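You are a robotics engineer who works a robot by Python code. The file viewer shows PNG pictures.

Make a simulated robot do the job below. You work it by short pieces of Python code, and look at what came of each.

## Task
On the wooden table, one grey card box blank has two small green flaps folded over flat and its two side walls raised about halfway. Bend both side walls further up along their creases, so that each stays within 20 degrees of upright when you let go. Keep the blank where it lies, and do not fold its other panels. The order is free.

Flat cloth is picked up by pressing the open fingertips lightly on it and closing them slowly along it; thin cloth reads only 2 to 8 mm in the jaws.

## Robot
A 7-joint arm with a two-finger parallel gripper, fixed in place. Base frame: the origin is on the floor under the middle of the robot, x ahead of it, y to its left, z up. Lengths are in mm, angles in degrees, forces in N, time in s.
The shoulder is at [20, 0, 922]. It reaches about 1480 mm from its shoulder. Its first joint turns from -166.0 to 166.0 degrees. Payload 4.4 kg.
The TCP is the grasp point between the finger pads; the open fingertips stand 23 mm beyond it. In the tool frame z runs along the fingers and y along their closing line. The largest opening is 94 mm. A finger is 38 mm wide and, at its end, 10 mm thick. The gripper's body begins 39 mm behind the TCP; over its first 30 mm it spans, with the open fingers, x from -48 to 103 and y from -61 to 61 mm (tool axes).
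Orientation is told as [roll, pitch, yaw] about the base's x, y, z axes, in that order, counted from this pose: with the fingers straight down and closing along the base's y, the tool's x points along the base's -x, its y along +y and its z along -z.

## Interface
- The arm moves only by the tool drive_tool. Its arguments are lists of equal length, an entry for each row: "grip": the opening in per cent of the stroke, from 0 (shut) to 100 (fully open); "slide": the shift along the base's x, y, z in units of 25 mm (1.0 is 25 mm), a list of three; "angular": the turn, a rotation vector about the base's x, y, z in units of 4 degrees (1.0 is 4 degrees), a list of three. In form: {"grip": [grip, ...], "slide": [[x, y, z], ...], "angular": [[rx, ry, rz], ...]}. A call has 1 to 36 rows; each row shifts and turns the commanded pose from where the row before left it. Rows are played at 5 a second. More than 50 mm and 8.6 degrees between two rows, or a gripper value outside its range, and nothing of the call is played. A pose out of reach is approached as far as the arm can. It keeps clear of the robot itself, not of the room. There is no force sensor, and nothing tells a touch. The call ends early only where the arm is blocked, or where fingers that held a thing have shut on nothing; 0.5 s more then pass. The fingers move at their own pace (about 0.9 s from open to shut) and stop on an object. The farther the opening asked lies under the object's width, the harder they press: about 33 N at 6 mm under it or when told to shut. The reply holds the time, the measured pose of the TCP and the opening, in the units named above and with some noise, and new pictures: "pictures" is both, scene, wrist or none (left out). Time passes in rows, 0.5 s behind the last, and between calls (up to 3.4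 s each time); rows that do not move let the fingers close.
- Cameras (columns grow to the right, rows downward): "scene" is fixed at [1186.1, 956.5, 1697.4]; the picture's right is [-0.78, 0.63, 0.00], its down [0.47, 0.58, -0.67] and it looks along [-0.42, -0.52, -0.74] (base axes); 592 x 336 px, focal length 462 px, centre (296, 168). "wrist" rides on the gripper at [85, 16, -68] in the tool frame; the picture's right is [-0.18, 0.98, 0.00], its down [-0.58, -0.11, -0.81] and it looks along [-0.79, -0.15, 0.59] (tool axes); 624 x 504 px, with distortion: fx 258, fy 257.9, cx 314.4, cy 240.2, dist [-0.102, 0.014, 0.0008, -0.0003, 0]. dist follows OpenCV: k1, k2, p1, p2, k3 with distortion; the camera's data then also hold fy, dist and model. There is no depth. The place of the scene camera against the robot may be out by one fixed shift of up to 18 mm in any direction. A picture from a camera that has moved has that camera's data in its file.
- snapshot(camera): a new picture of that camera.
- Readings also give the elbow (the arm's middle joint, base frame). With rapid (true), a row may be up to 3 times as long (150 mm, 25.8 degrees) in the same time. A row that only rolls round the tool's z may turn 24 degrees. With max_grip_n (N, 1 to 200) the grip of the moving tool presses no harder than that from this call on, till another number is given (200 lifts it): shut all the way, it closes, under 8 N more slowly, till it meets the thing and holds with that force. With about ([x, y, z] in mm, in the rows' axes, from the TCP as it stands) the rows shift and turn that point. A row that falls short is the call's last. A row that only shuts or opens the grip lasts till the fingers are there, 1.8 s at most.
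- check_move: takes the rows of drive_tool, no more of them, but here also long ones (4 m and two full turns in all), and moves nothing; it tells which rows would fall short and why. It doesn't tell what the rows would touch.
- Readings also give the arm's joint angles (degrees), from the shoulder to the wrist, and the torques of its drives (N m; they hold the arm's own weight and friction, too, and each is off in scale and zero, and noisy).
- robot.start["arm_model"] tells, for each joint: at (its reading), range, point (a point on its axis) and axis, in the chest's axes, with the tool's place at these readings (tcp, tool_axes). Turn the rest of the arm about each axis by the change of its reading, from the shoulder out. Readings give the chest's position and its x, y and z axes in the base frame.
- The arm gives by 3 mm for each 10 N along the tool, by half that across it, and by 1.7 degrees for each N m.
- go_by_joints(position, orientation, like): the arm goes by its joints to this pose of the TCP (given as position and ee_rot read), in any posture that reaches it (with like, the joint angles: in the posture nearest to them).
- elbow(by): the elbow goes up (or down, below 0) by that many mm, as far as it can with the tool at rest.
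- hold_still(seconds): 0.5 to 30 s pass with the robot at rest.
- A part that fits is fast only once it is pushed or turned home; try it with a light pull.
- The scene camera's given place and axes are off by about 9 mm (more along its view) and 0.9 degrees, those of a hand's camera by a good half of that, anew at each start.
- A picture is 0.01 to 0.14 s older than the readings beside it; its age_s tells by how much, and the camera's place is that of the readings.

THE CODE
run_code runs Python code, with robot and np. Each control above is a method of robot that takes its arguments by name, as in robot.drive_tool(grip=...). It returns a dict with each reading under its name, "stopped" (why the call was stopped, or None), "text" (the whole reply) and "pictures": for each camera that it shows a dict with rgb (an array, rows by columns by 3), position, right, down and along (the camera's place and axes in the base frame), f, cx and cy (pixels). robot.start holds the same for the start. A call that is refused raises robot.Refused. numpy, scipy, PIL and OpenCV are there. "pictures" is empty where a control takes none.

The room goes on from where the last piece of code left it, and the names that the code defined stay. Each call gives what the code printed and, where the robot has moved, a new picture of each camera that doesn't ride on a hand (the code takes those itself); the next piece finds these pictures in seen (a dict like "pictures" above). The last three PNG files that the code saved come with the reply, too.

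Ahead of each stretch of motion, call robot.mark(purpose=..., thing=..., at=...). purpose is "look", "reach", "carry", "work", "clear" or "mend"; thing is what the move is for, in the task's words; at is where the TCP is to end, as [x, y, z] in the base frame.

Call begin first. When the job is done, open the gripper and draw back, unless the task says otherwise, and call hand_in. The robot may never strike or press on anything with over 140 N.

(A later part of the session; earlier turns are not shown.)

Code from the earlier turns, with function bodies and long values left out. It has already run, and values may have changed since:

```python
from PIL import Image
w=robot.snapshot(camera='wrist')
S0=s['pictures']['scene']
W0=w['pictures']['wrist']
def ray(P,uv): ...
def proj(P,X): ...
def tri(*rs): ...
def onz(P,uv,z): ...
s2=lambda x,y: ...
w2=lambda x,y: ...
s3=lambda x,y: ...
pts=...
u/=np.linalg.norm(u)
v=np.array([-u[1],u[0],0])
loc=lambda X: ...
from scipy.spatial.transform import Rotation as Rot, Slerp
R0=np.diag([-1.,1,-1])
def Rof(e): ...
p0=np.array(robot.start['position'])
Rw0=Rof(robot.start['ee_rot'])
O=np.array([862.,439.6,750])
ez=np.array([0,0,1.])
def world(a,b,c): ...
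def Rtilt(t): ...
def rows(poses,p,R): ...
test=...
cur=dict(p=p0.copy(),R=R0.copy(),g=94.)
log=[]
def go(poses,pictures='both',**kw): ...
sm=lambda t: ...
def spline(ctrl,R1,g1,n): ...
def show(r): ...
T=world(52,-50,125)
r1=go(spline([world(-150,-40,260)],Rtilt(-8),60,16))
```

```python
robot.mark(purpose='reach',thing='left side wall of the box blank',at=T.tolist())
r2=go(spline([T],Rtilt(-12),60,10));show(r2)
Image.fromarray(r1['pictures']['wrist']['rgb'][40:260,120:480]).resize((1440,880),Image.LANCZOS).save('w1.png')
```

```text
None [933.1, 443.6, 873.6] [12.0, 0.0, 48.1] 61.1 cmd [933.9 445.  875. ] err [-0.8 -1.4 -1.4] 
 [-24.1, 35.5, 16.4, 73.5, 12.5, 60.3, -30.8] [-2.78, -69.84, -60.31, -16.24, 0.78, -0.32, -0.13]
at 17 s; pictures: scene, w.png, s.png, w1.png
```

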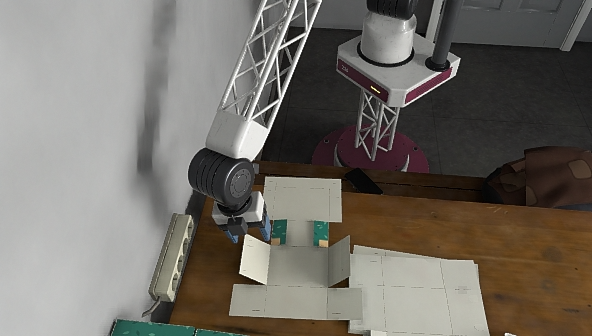

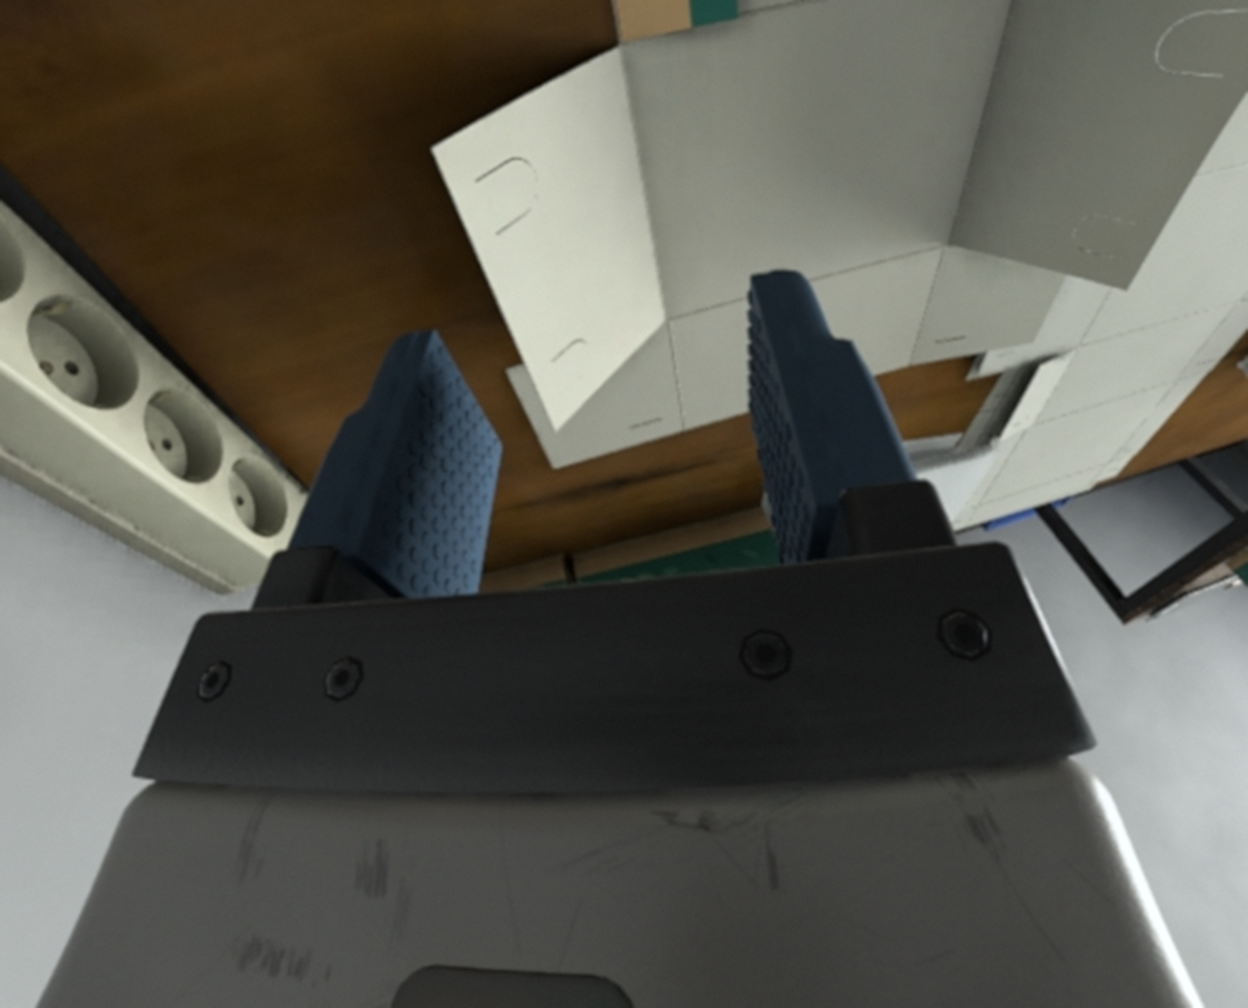

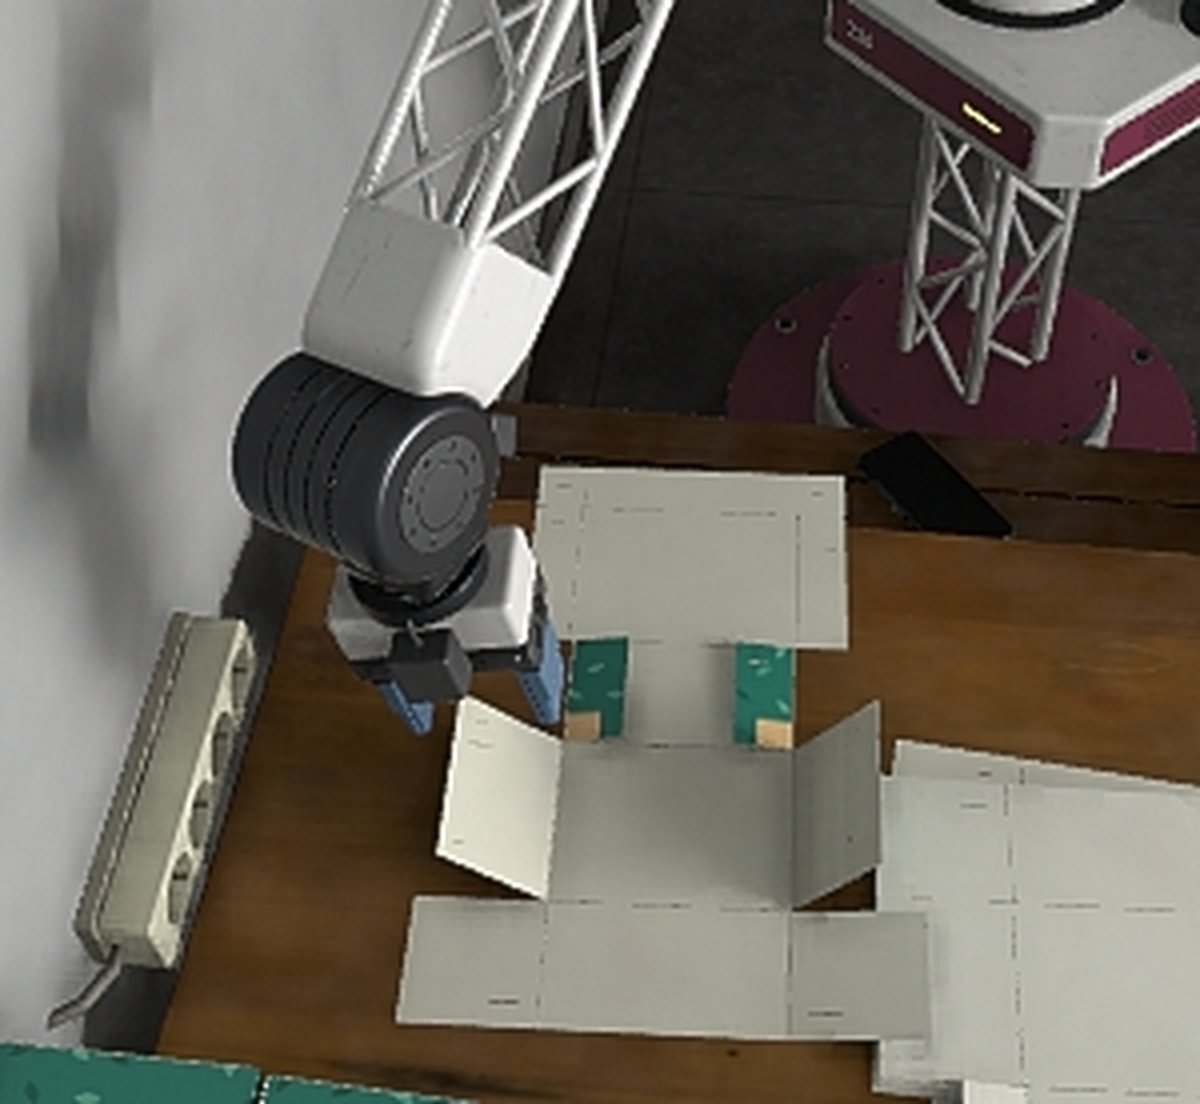

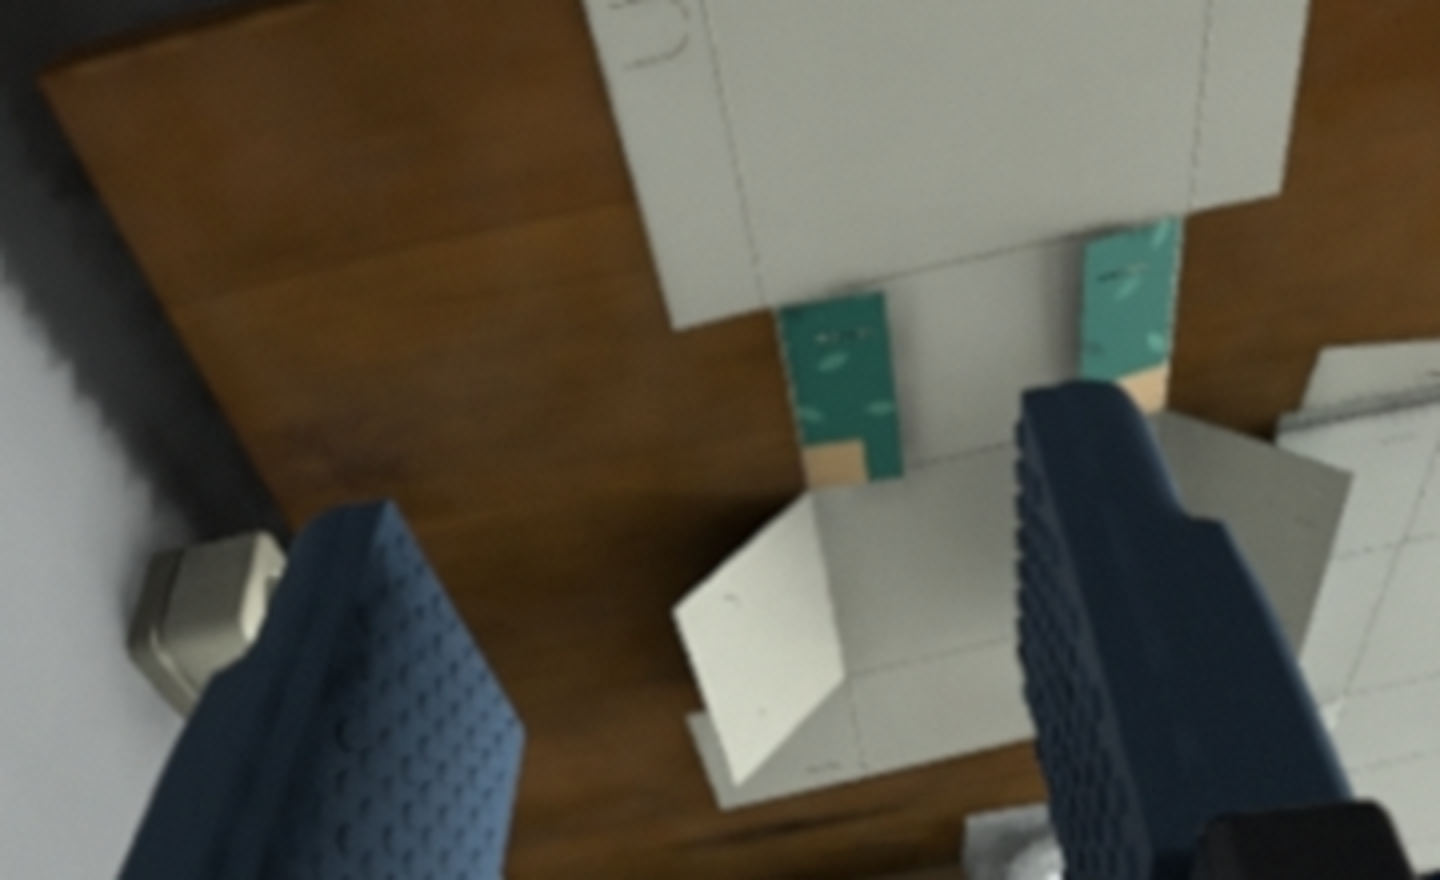

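```python
from scipy.optimize import least_squares
cr=lambda x0,y0,k:(lambda x,y:(x0+(x+.5)/k-.5,y0+(y+.5)/k-.5))
def cv_(f,d): return {k:f(*p) for k,p in d.items()}
W1=r1['pictures']['wrist'];W2=r2['pictures']['wrist']
for r in (r1,r2):
    P=r['pictures']['wrist'];R=Rof(r['ee_rot']);print(R.T@(P['position']-r['position']),[(R.T@P[k]).round(4).tolist() for k in('right','down','along')])
R_=Rof(r2['ee_rot']);Mt=np.array([85.5,16,-68.]);MR=R_.T@np.c_[W2['right'],W2['down'],W2['along']]
views=[(robot.start,{**cv_(cr(400,0,5),dict(LA=(740,495),LB=(870,683),LFA=(640,734),LFB=(780,892),lid1=(505,433),lid2=(155,62),e1=(737,923),e2=(655,833))),'tab':w2(727,240)}),
(r1,cv_(cr(120,40,4),dict(LA=(808,491),LB=(845,678),LFA=(672,609),LFB=(738,786),lid1=(673,330),lid4=(1281,192),e1=(722,809),e2=(686,715),tab=(42,78),RFA=(1352,473),RA=(1163,411),e3=(866,778)))),
(r2,cv_(w2,dict(LA=(620,45),LB=(666,320),LFA=(431,149),LFB=(556,431),e1=(553,468),e2=(505,369),e3=(684,430),RB=(946,245),RFB=(1127,290),e4=(910,365))))]
sobs=cv_(s2,{**{k:p for k,p in pts.items() if k!='lid3'},'LFA':(273,439),'LFB':(235,682),'RFA':(897,450),'RFB':(900,692)})
f0=cr(70,110,3);f1=cr(120,40,4);sc=cr(130,60,4);s9=cr(170,0,9)
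fobs=[(1,-1,94.1,f0(333,186)),(-1,-1,94.1,f0(453,350)),(1,1,94.1,f0(1052,65)),(1,-1,61.1,f1(389,500)),(-1,-1,61.1,f1(524,732)),(1,1,61.1,f1(1023,392))]
sf=[(r1,(-19,-35.5,23),sc(459,290)),(r1,(-19,35.5,23),sc(587,281)),(r2,(-19,-35.5,23),sc(423,733)),(r2,(-19,35.5,23),sc(548,723)),(robot.start,(-19,55,23),s9(575,795)),(robot.start,(19,55,23),s9(685,745)),(robot.start,(-19,-47,23),s9(365,610))]
names=list(sobs)
def wcam(r,x,d=np.zeros(6)):
    R=Rot.from_rotvec(d[3:],degrees=True).as_matrix()@Rof(r['ee_rot']) if r else np.eye(3);p=np.array(r['position'])+d[:3] if r else np.zeros(3)
    A=R@Rot.from_rotvec(x[3:6],degrees=True).as_matrix()@MR
    return {**{k:W0[k] for k in('f','fy','cx','cy','dist')},'position':p+R@(Mt+x[:3]),'right':A[:,0],'down':A[:,1],'along':A[:,2]}
def scam(x):
    A=Rot.from_rotvec(x[9:12],degrees=True).as_matrix()@np.c_[S0['right'],S0['down'],S0['along']]
    return {**{k:S0[k] for k in('f','cx','cy')},'position':S0['position']+x[6:9],'right':A[:,0],'down':A[:,1],'along':A[:,2]}
def res(x,verb=False):
    n=len(names);X=dict(zip(names,x[15:15+3*n].reshape(-1,3)));D=x[15+3*n:].reshape(-1,6)
    o=[x[:3]/6,x[3:6]/.6,x[6:9]/12,x[9:12]/.9,x[12:15]/np.array([1,1,1.]),(D/np.array([.6,.6,.6,.1,.1,.1])).ravel()]
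    for (r,ob),d in zip(views,D):
        C=wcam(r,x,d);o.append(np.concatenate([proj(C,X[k])[0]-ob[k] for k in ob])/.5)
    C=scam(x);o.append(np.concatenate([proj(C,X[k])[0]-sobs[k] for k in sobs])/.5)
    o.append(np.concatenate([proj(C,r['position']+Rof(r['ee_rot'])@np.array(q))[0]-uv for r,q,uv in sf])/1.)
    C=wcam(None,x);o.append(np.concatenate([proj(C,[a*(19+x[12]),b*(g/2+x[13]),23+x[14]])[0]-uv for a,b,g,uv in fobs])/.7)
    zs=np.array([X[k][2] for k in('LA','LB','RA','RB')]);o.append((zs-zs.mean())/1.5)
    if verb:
        for a in o[6:]: print(a)
    return np.concatenate(o)
x0=np.r_[np.zeros(15),np.concatenate([onz(S0,sobs[k],800 if 'F' in k else 750) for k in names]),np.zeros(6*len(views))]
sol=least_squares(res,x0);xc=sol.x;res(xc,True);print(xc[:15])
sd=np.sqrt(np.diag(np.linalg.inv(sol.jac.T@sol.jac)))
X=dict(zip(names,xc[15:15+3*len(names)].reshape(-1,3)))
for i,k in enumerate(names): print(k,X[k],loc(X[k]),sd[15+3*i:18+3*i])
```

```text
[ 84.9  16.6 -68.2] [[-0.1829, 0.9831, -0.0018], [-0.5792, -0.1092, -0.8079], [-0.7944, -0.1468, 0.5894]]
[ 85.5  16.7 -69.5] [[-0.1848, 0.9827, 0.0036], [-0.5822, -0.1066, -0.8061], [-0.7918, -0.151, 0.5918]]
[ 0.8 -0.3  0.6 -0.1  0.1 -0.2 -0.4 -0.  -0.2 -0.7  0.  -0.  -0.9 -0.1
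 -0.6  0.4  0.4  1.7]
[ 0.2  0.   0.  -0.3  0.5  0.5 -0.6  0.1 -0.2  0.7 -0.3  0.1  0.2  0.1
  0.3  0.4  0.2 -1.2 -0.   0.   0.3 -0.2 -0.1 -0.8]
[-0.6  0.1 -0.5  0.1 -0.2 -0.2  0.2  0.2  0.7  0.1  0.3 -0.3  0.4  0.3
  0.2 -0.1 -0.3  0.1  0.2 -0.1]
[ 0.5 -0.3  0.3 -0.  -0.5  0.4 -0.5  0.4 -0.2 -0.2 -0.1  0.   0.6 -0.3
 -0.4 -0.3 -0.1 -0.1 -0.6 -0.  -0.5  0.3  0.6  0.9 -0.5  0.5  0.9 -0.
  0.  -0.   0.6 -0.6]
[ 0.5 -0.1 -0.2 -0.1 -0.1 -0.1  0.2  0.1 -0.7  0.1  0.3 -0.8 -0.3  0.2]
[ 0.5 -0.4  0.3  0.4 -0.   0.3 -0.3 -0.4 -0.5 -0.1 -0.1  0.1]
[-0.3 -0.   0.3  0. ]
[-10.8   1.7   5.3  -0.9  -0.2  -0.4  11.4 -13.4   5.    0.4  -0.9   0.
  -0.4   0.9  -0.4]
LA [881.1 440.4 749.7] [ 13.3 -13.7  -0.3] [0.8 0.8 1.5]
LB [950.2 518.2 750.2] [117.4 -13.2   0.2] [1.  1.2 1.7]
RA [778.1 532.  750.7] [ 12.9 124.1   0.7] [1.  1.4 1.8]
RB [848.  609.1 750.3] [116.9 123.5   0.3] [1.  1.5 1.7]
lid1 [856.  362.1 750.3] [-61.7 -47.3   0.3] [1.  0.9 1.8]
lid2 [762.9 257.1 748.8] [-202.1  -48.    -1.2] [1.  0.9 2.2]
lid4 [702.8 498.3 749.6] [-62.5 157.8  -0.4] [1.  1.4 2. ]
e1 [1055.5  524.3  750.4] [192.2 -87.6   0.4] [1.4 1.3 1.8]
e2 [1006.4  469.2  749.9] [118.4 -87.8  -0.1] [1.2 1.1 1.7]
e3 [999.2 574.7 750.6] [192.2 -12.    0.6] [1.2 1.4 1.8]
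e4 [897.8 663.3 751.4] [190.5 122.7   1.4] [1.1 1.7 1.9]
tab [884.8 178.6 744.5] [-179.2 -191.1   -5.5] [1.2 0.8 2.1]
LFA [923.7 402.4 797.5] [ 13.5 -70.7  47.5] [0.8 0.7 1.5]
LFB [992.4 480.2 797.8] [117.3 -70.   47.8] [1.1 1.  1.5]
RFA [744.1 562.4 807.6] [ 12.8 169.8  57.6] [1.  1.4 1.7]
RFB [812.9 638.1 809.5] [115.1 169.   59.5] [1.  1.6 1.6]
at 17 s; pictures: none, as the robot has not moved
```

```python
u=X['LB']-X['LA']+X['RB']-X['RA'];u[2]=0;u/=np.linalg.norm(u);v=np.array([-u[1],u[0],0]);O=np.r_[X['LA'][:2],750.]
print(np.degrees(np.arctan2(u[1],u[0])),[loc(X[k]) for k in('LB','RA','RB')])
SC=scam(xc);C1=wcam(r1,xc);C2=wcam(r2,xc)
for a,b in [((175,613),(130,645)),((240,620),(245,645))]:
    P,e=tri(ray(SC,sc(*a)),ray(C1,f1(*b)));print(loc(P),np.array(e))
P,e=tri(ray(SC,sc(77,935)),ray(C2,w2(222,595)));print(loc(P),np.array(e))
print('floor line',[loc(onz(SC,s3(*p),0)) for p in [(868,80),(785,478)]])
print('table edge',[loc(onz(SC,s3(*p),750)) for p in [(634,546),(510,965)]])
wc=np.array(r2['position'])-177*Rof(r2['ee_rot'])[:,2];print('wrist',loc(wc),'left edge',loc(onz(SC,sc(232,460),wc[2])),'right',loc(onz(SC,sc(498,470),wc[2])))
print(loc(cur['p']))
```

```text
48.1036198714872 [array([104.1,   0.6,   0.2]), array([ -0.5, 137.9,   0.7]), array([103.5, 137.3,   0.3])]
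[ -46.1 -234.7   50.7] [0.4 0.4]
[ -38.7 -193.6   57.6] [0.7 0.7]
[ 154.  -246.6   39.2] [3.2 3.2]
floor line [array([-2163. ,  -107.3,  -750. ]), array([-954.9, -168.7, -750. ])]
table edge [array([-188.1, -176.6,    0. ]), array([ 198.7, -197.2,    0. ])]
wrist [ 37.1 -73.3 296.7] left edge [  38.  -137.   296.7] right [ 38.3 -12.  296.7]
[ 38.7 -36.3 125. ]
at 17 s; pictures: none, as the robot has not moved
```

```python
L=74.3;R1=46.
HV={-1:0.3,1:137.6};HZ=0.5
def fork(side,alpha,theta,r1=R1,du=52,hv=None,hz=None):
    # side -1 left, +1 right; angles from upright, outward positive
    d=np.radians(alpha-theta);t=np.radians(theta)
    a=r1*np.cos(d)+23;b=(L+r1)/2*np.sin(d)
    return world(du,(HV[side] if hv is None else hv)+side*(a*np.sin(t)+b*np.cos(t)),(HZ if hz is None else hz)+a*np.cos(t)-b*np.sin(t)),Rtilt(side*theta)
Pg,Rg=fork(-1,50,30)
path=spline([world(50,-58,105),world(52,-62,70),Pg],Rg,42,9)
for P,R,g in path:
    print(loc(P),'outer tip',loc(P+R@[0,-g/2,23])[1:],loc(P+R@[0,-g/2-10,23])[1:],'inner tip',loc(P+R@[0,g/2,23])[1:],'wrist',loc(P-177*R[:,2])[1:])
ok=min(loc(P-177*R[:,2])[1] for P,R,g in path)>-143
def segd(q):
    e=np.array([-57,47.7]);t=np.clip(q@e/(e@e),0,1);return np.linalg.norm(q-t*e)
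cl=min(segd(loc(P+R@[0,s_*g/2,z])[1:]) for P,R,g in spline([world(50,-58,105),world(52,-62,70),Pg],Rg,42,60) for s_ in(-1,1) for z in(23,10,0,-10));print(cl)
if ok and cl>6:
    robot.mark(purpose='reach',thing='left side wall of the box blank',at=Pg.tolist())
    r3=go(path+[(Pg,Rg,15)]);show(r3)
```

```text
[ 39.8 -38.4 122.9] outer tip [-62.4  94. ] [-72.1  91.8] inner tip [ -4.4 106.9] wrist [-77.1 295.6]
[ 42.6 -43.6 116.8] outer tip [-66.   87.4] [-75.6  84.9] inner tip [-10.  101.6] wrist [-87.3 288.3]
[ 45.7 -49.6 106.9] outer tip [-69.5  76.9] [-79.1  74.1] inner tip [-16.5  92.8] wrist [-100.4  276.5]
[ 48.5 -54.4  94.2] outer tip [-71.4  63.7] [-80.9  60.4] inner tip [-22.   81.2] wrist [-113.5  261. ]
[ 50.4 -56.7  80.2] outer tip [-70.7  49.5] [-80.   45.6] inner tip [-25.   68.4] wrist [-124.4  243.7]
[ 51.5 -56.3  67.1] outer tip [-67.6  36.3] [-76.6  32. ] inner tip [-25.4  56.3] wrist [-132.1  227. ]
[ 51.9 -54.2  56.6] outer tip [-63.1  25.9] [-71.9  21.3] inner tip [-23.9  46.5] wrist [-136.5  213.3]
[ 52.  -51.7  49.9] outer tip [-59.   19.4] [-67.7  14.5] inner tip [-21.9  40.3] wrist [-138.6  204.1]
[ 52.  -50.6  47.6] outer tip [-57.3  17.1] [-66.   12.1] inner tip [-20.9  38.1] wrist [-139.1  200.9]
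13.257280018348023
None [952.2, 444.7, 797.2] [30.1, 0.1, 48.2] 14.9 cmd [953.5 445.3 797.6] err [-1.3 -0.6 -0.4] 
 [-21.1, 43.3, 16.6, 68.1, 28.4, 69.4, -41.4] [-3.22, -75.12, -62.13, -15.93, 0.86, -0.09, -0.07]
at 20 s; pictures: scene, w.png, s.png
```

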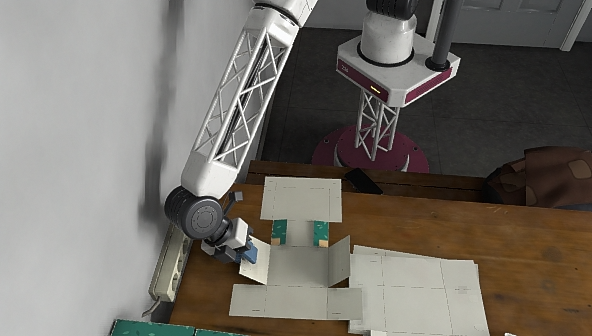

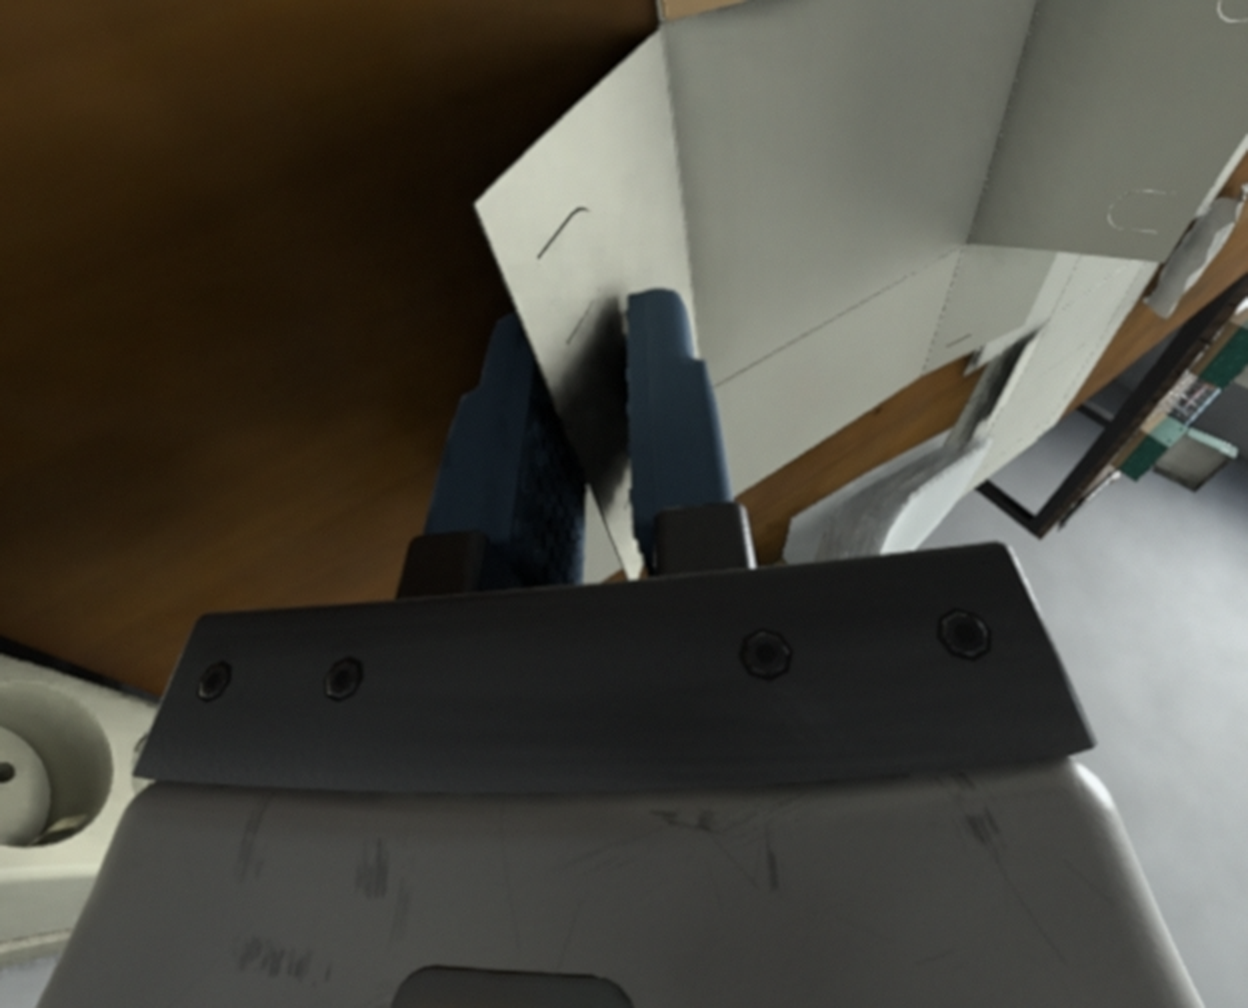

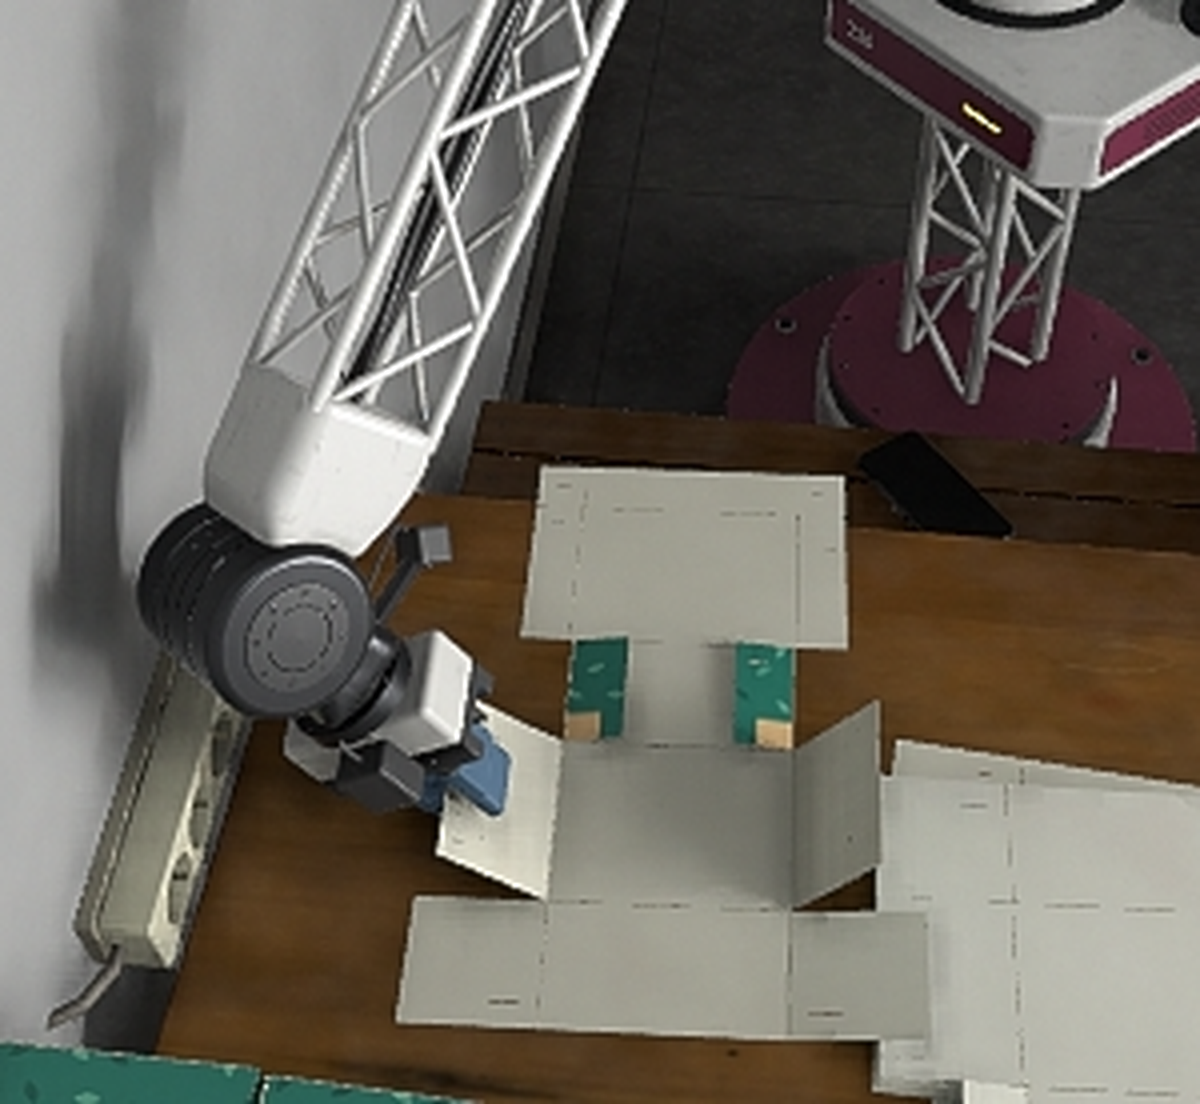

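```python
ob3=cv_(w2,dict(LA=(661,26),LFA=(474,204),RB=(968,244),RFB=(1160,262)))
C3=wcam(r3,xc)
for k in ob3: print(k,proj(C3,X[k])[0]-ob3[k])
views.append((r3,ob3));fobs.append((1,1,14.9,w2(628,295)))
sol=least_squares(res,np.r_[xc,np.zeros(6)]);xc=sol.x;print(xc[:15],np.abs(sol.fun).max())
X=dict(zip(names,xc[15:15+3*len(names)].reshape(-1,3)));SC=scam(xc)
for k in ('LA','LB','RA','RB','LFA','LFB','RFA','RFB'): print(k,loc(X[k]),Rof(r3['ee_rot']).T@(X[k]-r3['position']))
```

```text
LA [-4.7  3.2]
LFA [-7.2  5. ]
RB [-3.2  0.9]
RFB [1.2 0.7]
[-10.9   1.4   4.8  -1.   -0.2  -0.5  12.6 -12.4   1.7   0.3  -0.7   0.1
  -0.4   0.9  -0.8] 1.8174699515855595
LA [-0.6  0.6  1.1] [51.2 20.7 65.4]
LB [103.3   1.3   1.2] [-52.8  21.3  65.4]
RA [ -1.2 138.2   2. ] [ 51.6 140.2 133.6]
RB [102.1 137.4   2.5] [-51.8 139.7 132.5]
LFA [ -0.1 -56.3  48.3] [50.8 -4.8 -3.9]
LFB [103.4 -55.4  48.4] [-52.7  -4.1  -3.9]
RFA [ -1.2 183.8  58.6] [ 51.6 208.1 107.5]
RFB [101.8 183.9  59.3] [-51.5 208.4 106.8]
at 20 s; pictures: none, as the robot has not moved
```

```python
HZ=1.0;HV={-1:0.6,1:137.8}
path=[(*fork(-1,a,30),g) for a,g in [(49,8),(45.5,8),(42,4),(38,4),(34,0),(30,0)]]
robot.mark(purpose='work',thing='left side wall of the box blank',at=path[-1][0].tolist())
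r4=go(path,max_grip_n=15);show(r4)
```

```text
None [939.5, 457.0, 809.1] [30.0, 0.1, 48.2] 0.8 cmd [941.1 456.4 810.8] err [-1.6  0.6 -1.7] 
 [-22.0, 42.0, 16.7, 69.1, 28.6, 69.1, -40.6] [-3.54, -73.46, -60.85, -15.64, 0.96, -0.06, -0.07]
at 22 s; pictures: scene, w.png, s.png
```

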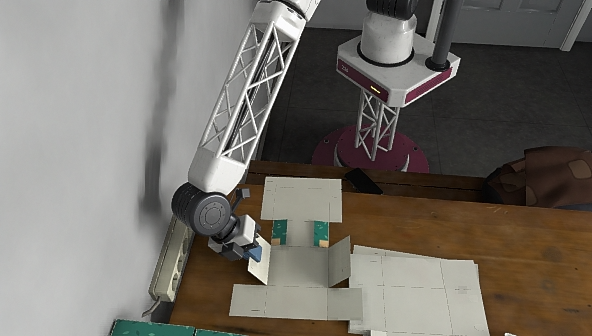

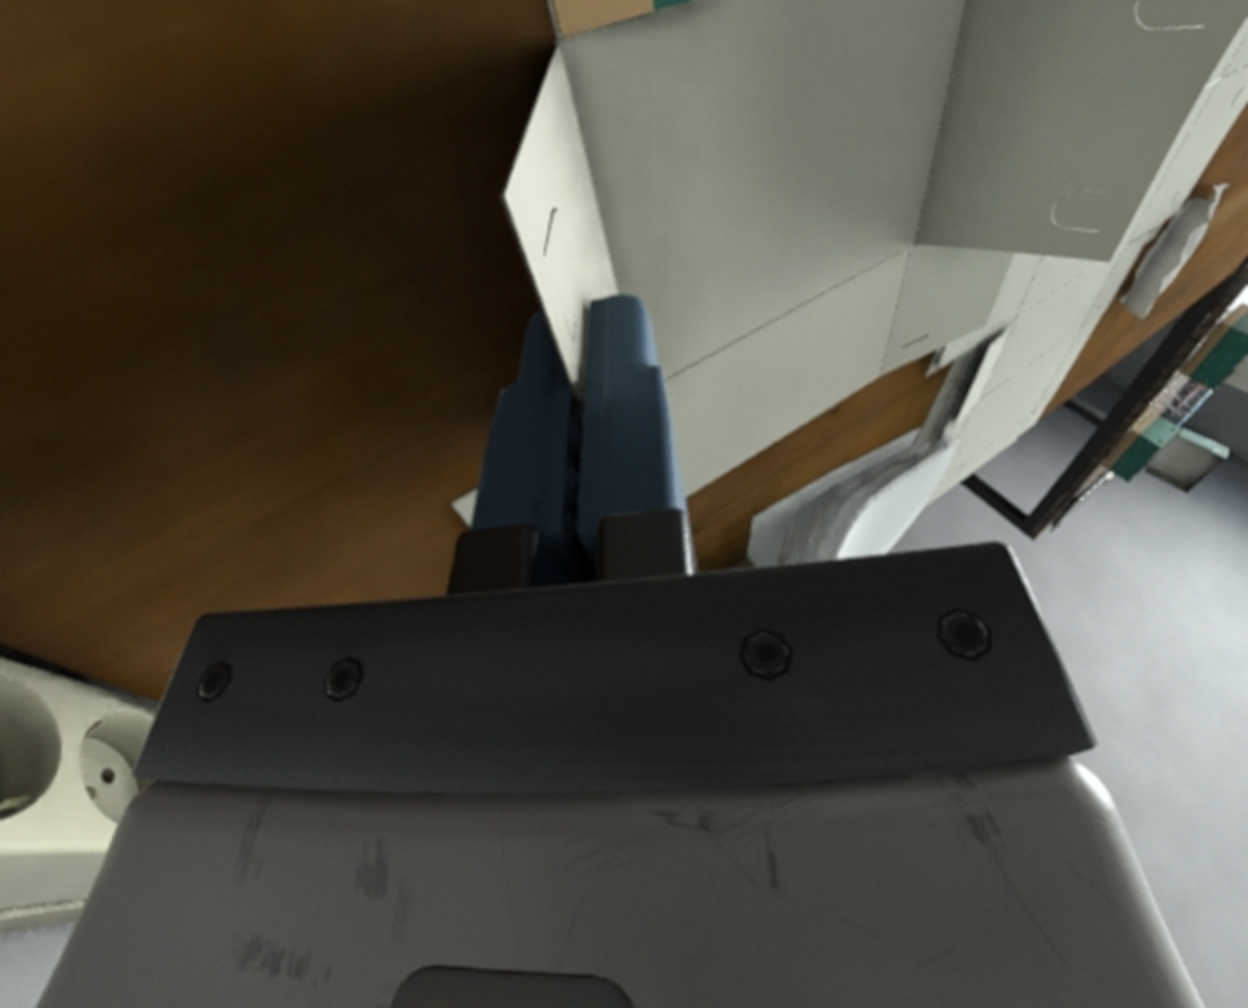

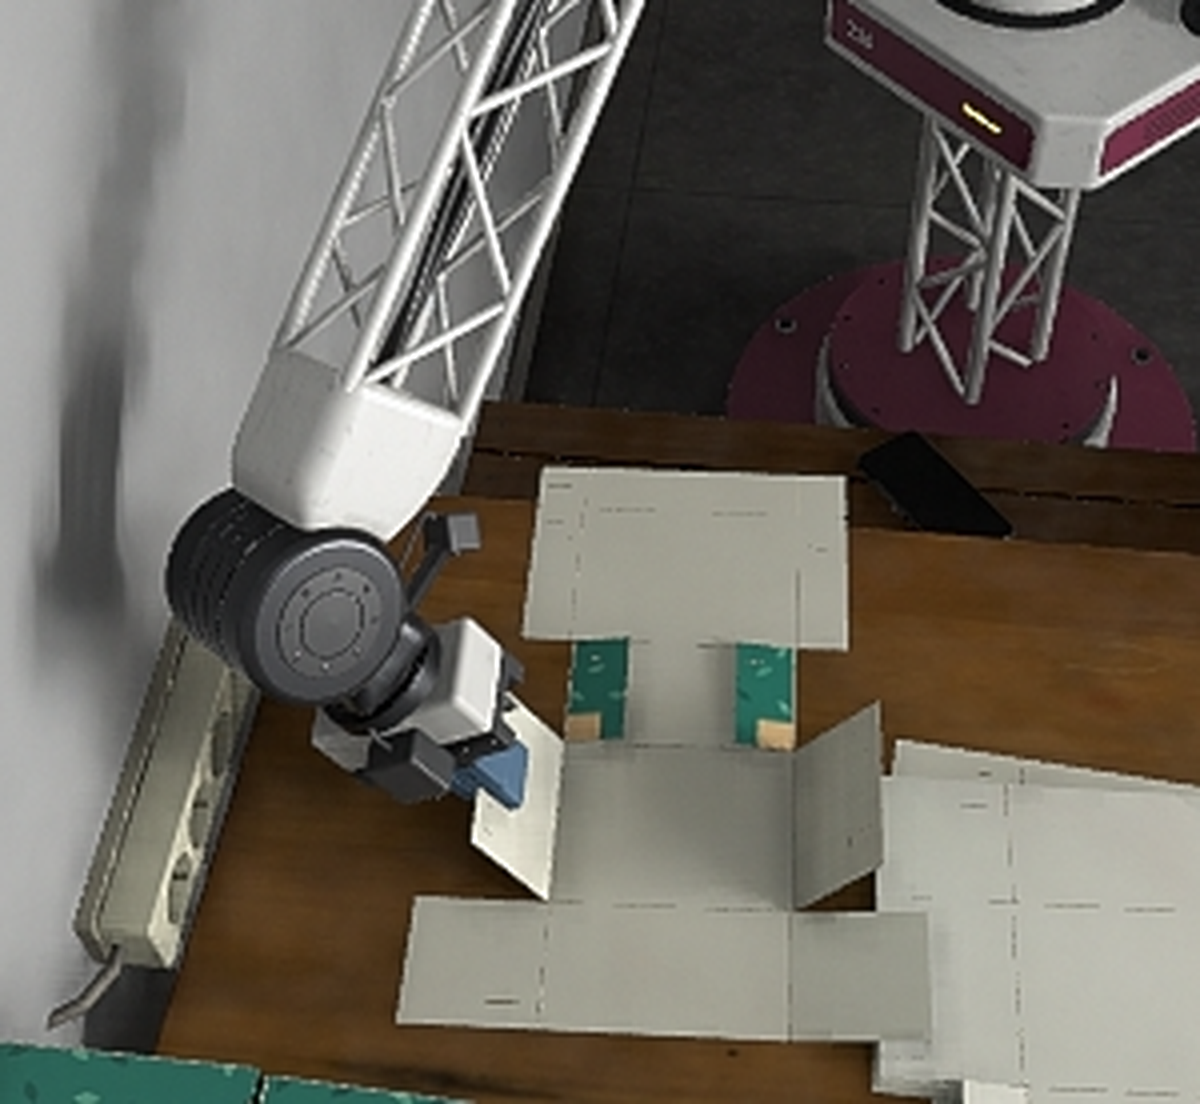

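```python
def arc(side,a0,a1,n,g=0): return [(*fork(side,a0+(a1-a0)*sm(i/n),a0+(a1-a0)*sm(i/n)),g) for i in range(1,n+1)]
path=arc(-1,30,-25,12)
robot.mark(purpose='work',thing='left side wall of the box blank',at=path[-1][0].tolist())
r5=go(path)
Image.fromarray(np.hstack([r5['pictures']['wrist']['rgb'],np.array(Image.fromarray(r5['pictures']['scene']['rgb'][84:336,150:430]).resize((560,504),Image.LANCZOS))])).save('a.png')
if not r5['stopped']:
    path=[(*fork(-1,a,a),g) for a,g in[(-24,20),(-21,40),(-16,50),(-11,50),(-7,50),(-5,50)]]
    robot.mark(purpose='clear',thing='left side wall of the box blank',at=path[-1][0].tolist())
    r6=go(path);show(r6)
```

```text
None [892.2, 497.8, 813.0] [-25.1, 0.0, 48.3] 0.8 cmd [893.7 498.9 813.5] err [-1.5 -1.1 -0.5] 
 [-33.9, 33.0, 22.3, 77.0, -34.5, 46.6, 9.5] [-2.62, -66.92, -58.96, -15.54, 0.12, -0.4, -0.14]
None [910.8, 482.6, 819.1] [-5.0, -0.2, 48.4] 50.2 cmd [910.9 483.5 819.7] err [-0.1 -0.9 -0.6] 
 [-29.3, 35.1, 19.2, 75.6, -6.1, 48.5, -15.0] [-3.21, -69.61, -60.84, -16.3, 0.35, -0.39, -0.09]
at 26 s; pictures: scene, a.png, w.png, s.png
```

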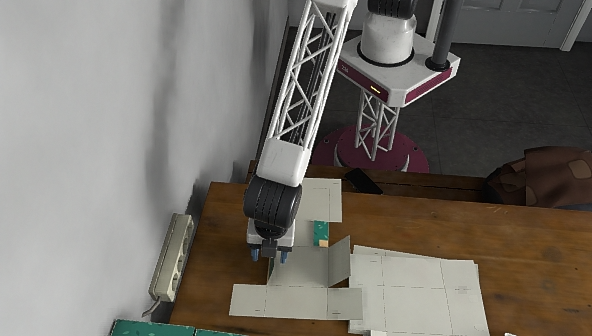

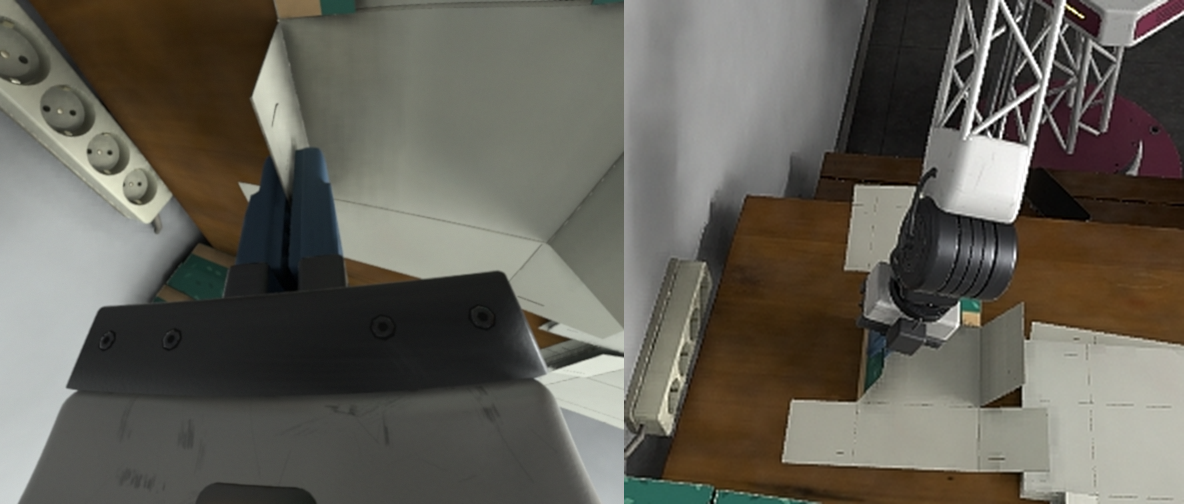

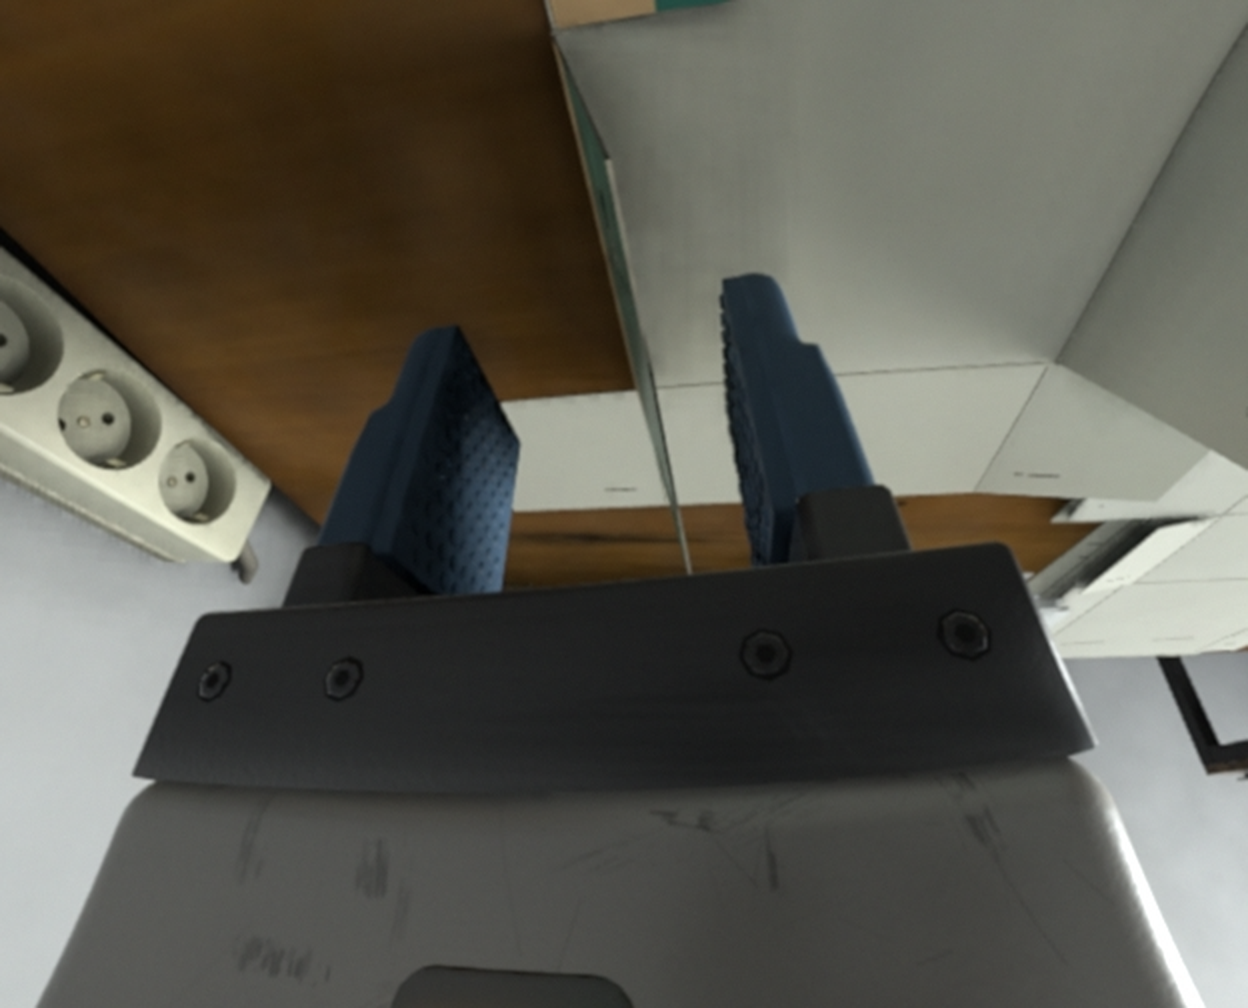

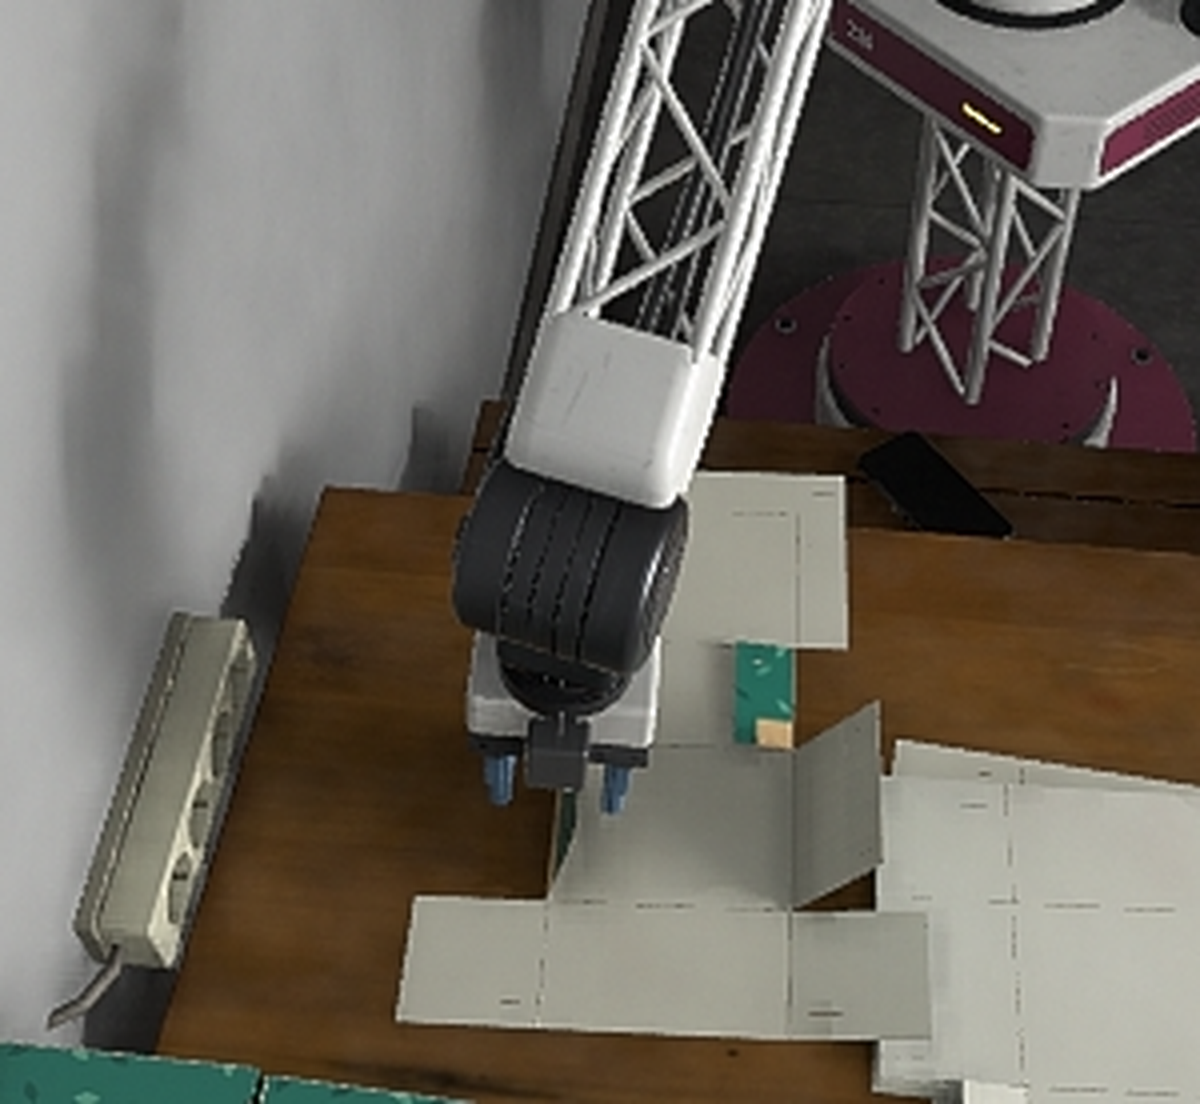

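```python
def onu(P,uv,a):
    o,d=ray(P,uv);return o+d*(a-(o-O)@u)/(d@u)
C6=wcam(r6,xc)
h=loc(onu(C6,w2(555,36),-.5));f=loc(onu(C6,w2(609,159),0));print(h,f,np.degrees(np.arctan2(f[1]-h[1],f[2]-h[2])),np.linalg.norm(f-h))
C4=wcam(r4,xc)
h=loc(onu(C4,w2(559,42),-.5));f=loc(onu(C4,w2(504,196),0));print(h,f,np.degrees(np.arctan2(f[1]-h[1],f[2]-h[2])),np.linalg.norm(f-h))
q=robot.snapshot(camera='wrist')['pictures']['wrist']
Image.fromarray(np.hstack([r6['pictures']['wrist']['rgb'][0:140,260:350],q['rgb'][0:140,260:350]])).resize((1260,980),Image.LANCZOS).save('w.png')
```

```text
[-0.5 -1.7 -5.7] [-0.  17.5 67.2] 14.710372003841089 75.32137560798901
[-0.5  2.6 -1. ] [ -0.  -34.7  62.7] -30.383446631605977 73.78478888313899
at 26 s; pictures: w.png
```

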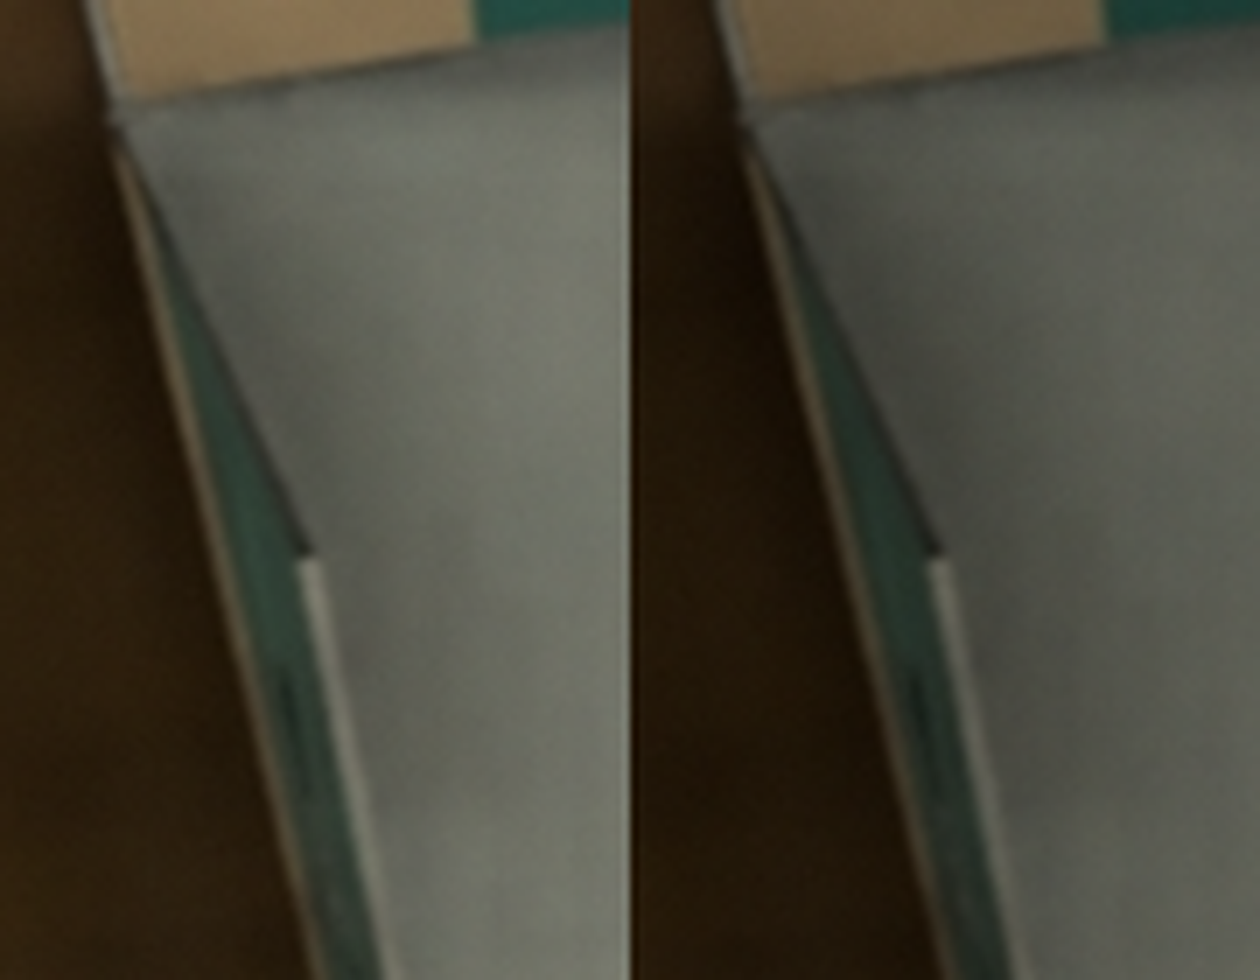

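```python
Pg,Rg=fork(1,39,39)
ctrl=[world(52,18,165),world(52,60,150),world(52,210,130),world(52,137.8+160*np.sin(np.radians(39)),160*np.cos(np.radians(39))),Pg]
def seg(q,a,b):
    a=np.array(a,float);e=np.array(b)-a;t=np.clip((q-a)@e/(e@e),0,1);return np.linalg.norm(q-a-t*e)
def clear(path,walls):
    return [min(seg(loc(P+R@[0,s_*(g/2+t_),z])[1:],*wl) for P,R,g in path for s_ in(-1,1) for t_ in(0,5,11) for z in(23,15,7,0,-10,-20)) for wl in walls]
cl=clear(spline(ctrl,Rg,28,120),[((0,0),(19,73)),((137.8,1),(183.8,59))]);print(cl)
path=spline(ctrl,Rg,28,18)
print(np.array([loc(p[0]) for p in path]))
if min(cl)>7:
    robot.mark(purpose='reach',thing='right side wall of the box blank',at=Pg.tolist())
    r7=go(path);show(r7)
```

```text
[np.float64(13.025888186029693), np.float64(13.298467254046242)]
[[ 52.    7.1  73.9]
 [ 52.    9.   84.8]
 [ 52.   12.8  99.4]
 [ 52.   19.9 114.3]
 [ 52.   31.6 126.9]
 [ 52.   49.2 135.5]
 [ 52.   72.6 139.7]
 [ 52.  100.5 139.8]
 [ 52.  130.3 136.6]
 [ 52.  158.5 130.8]
 [ 52.  181.5 123. ]
 [ 52.  196.9 113.4]
 [ 52.  203.9 102.2]
 [ 52.  203.3  89.9]
 [ 52.  197.6  77.2]
 [ 52.  190.   65.9]
 [ 52.  183.7  57.7]
 [ 52.  181.2  54.6]]
None [780.4, 600.3, 802.6] [-38.9, 0.1, 48.3] 27.5 cmd [780.9 600.1 804.6] err [-0.5  0.2 -2. ] 
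 [-44.9, 32.5, 23.2, 80.5, -50.7, 54.2, 31.3] [-3.67, -66.66, -58.27, -14.99, -0.19, -0.09, -0.15]
at 30 s; pictures: scene, w.png, s.png
```

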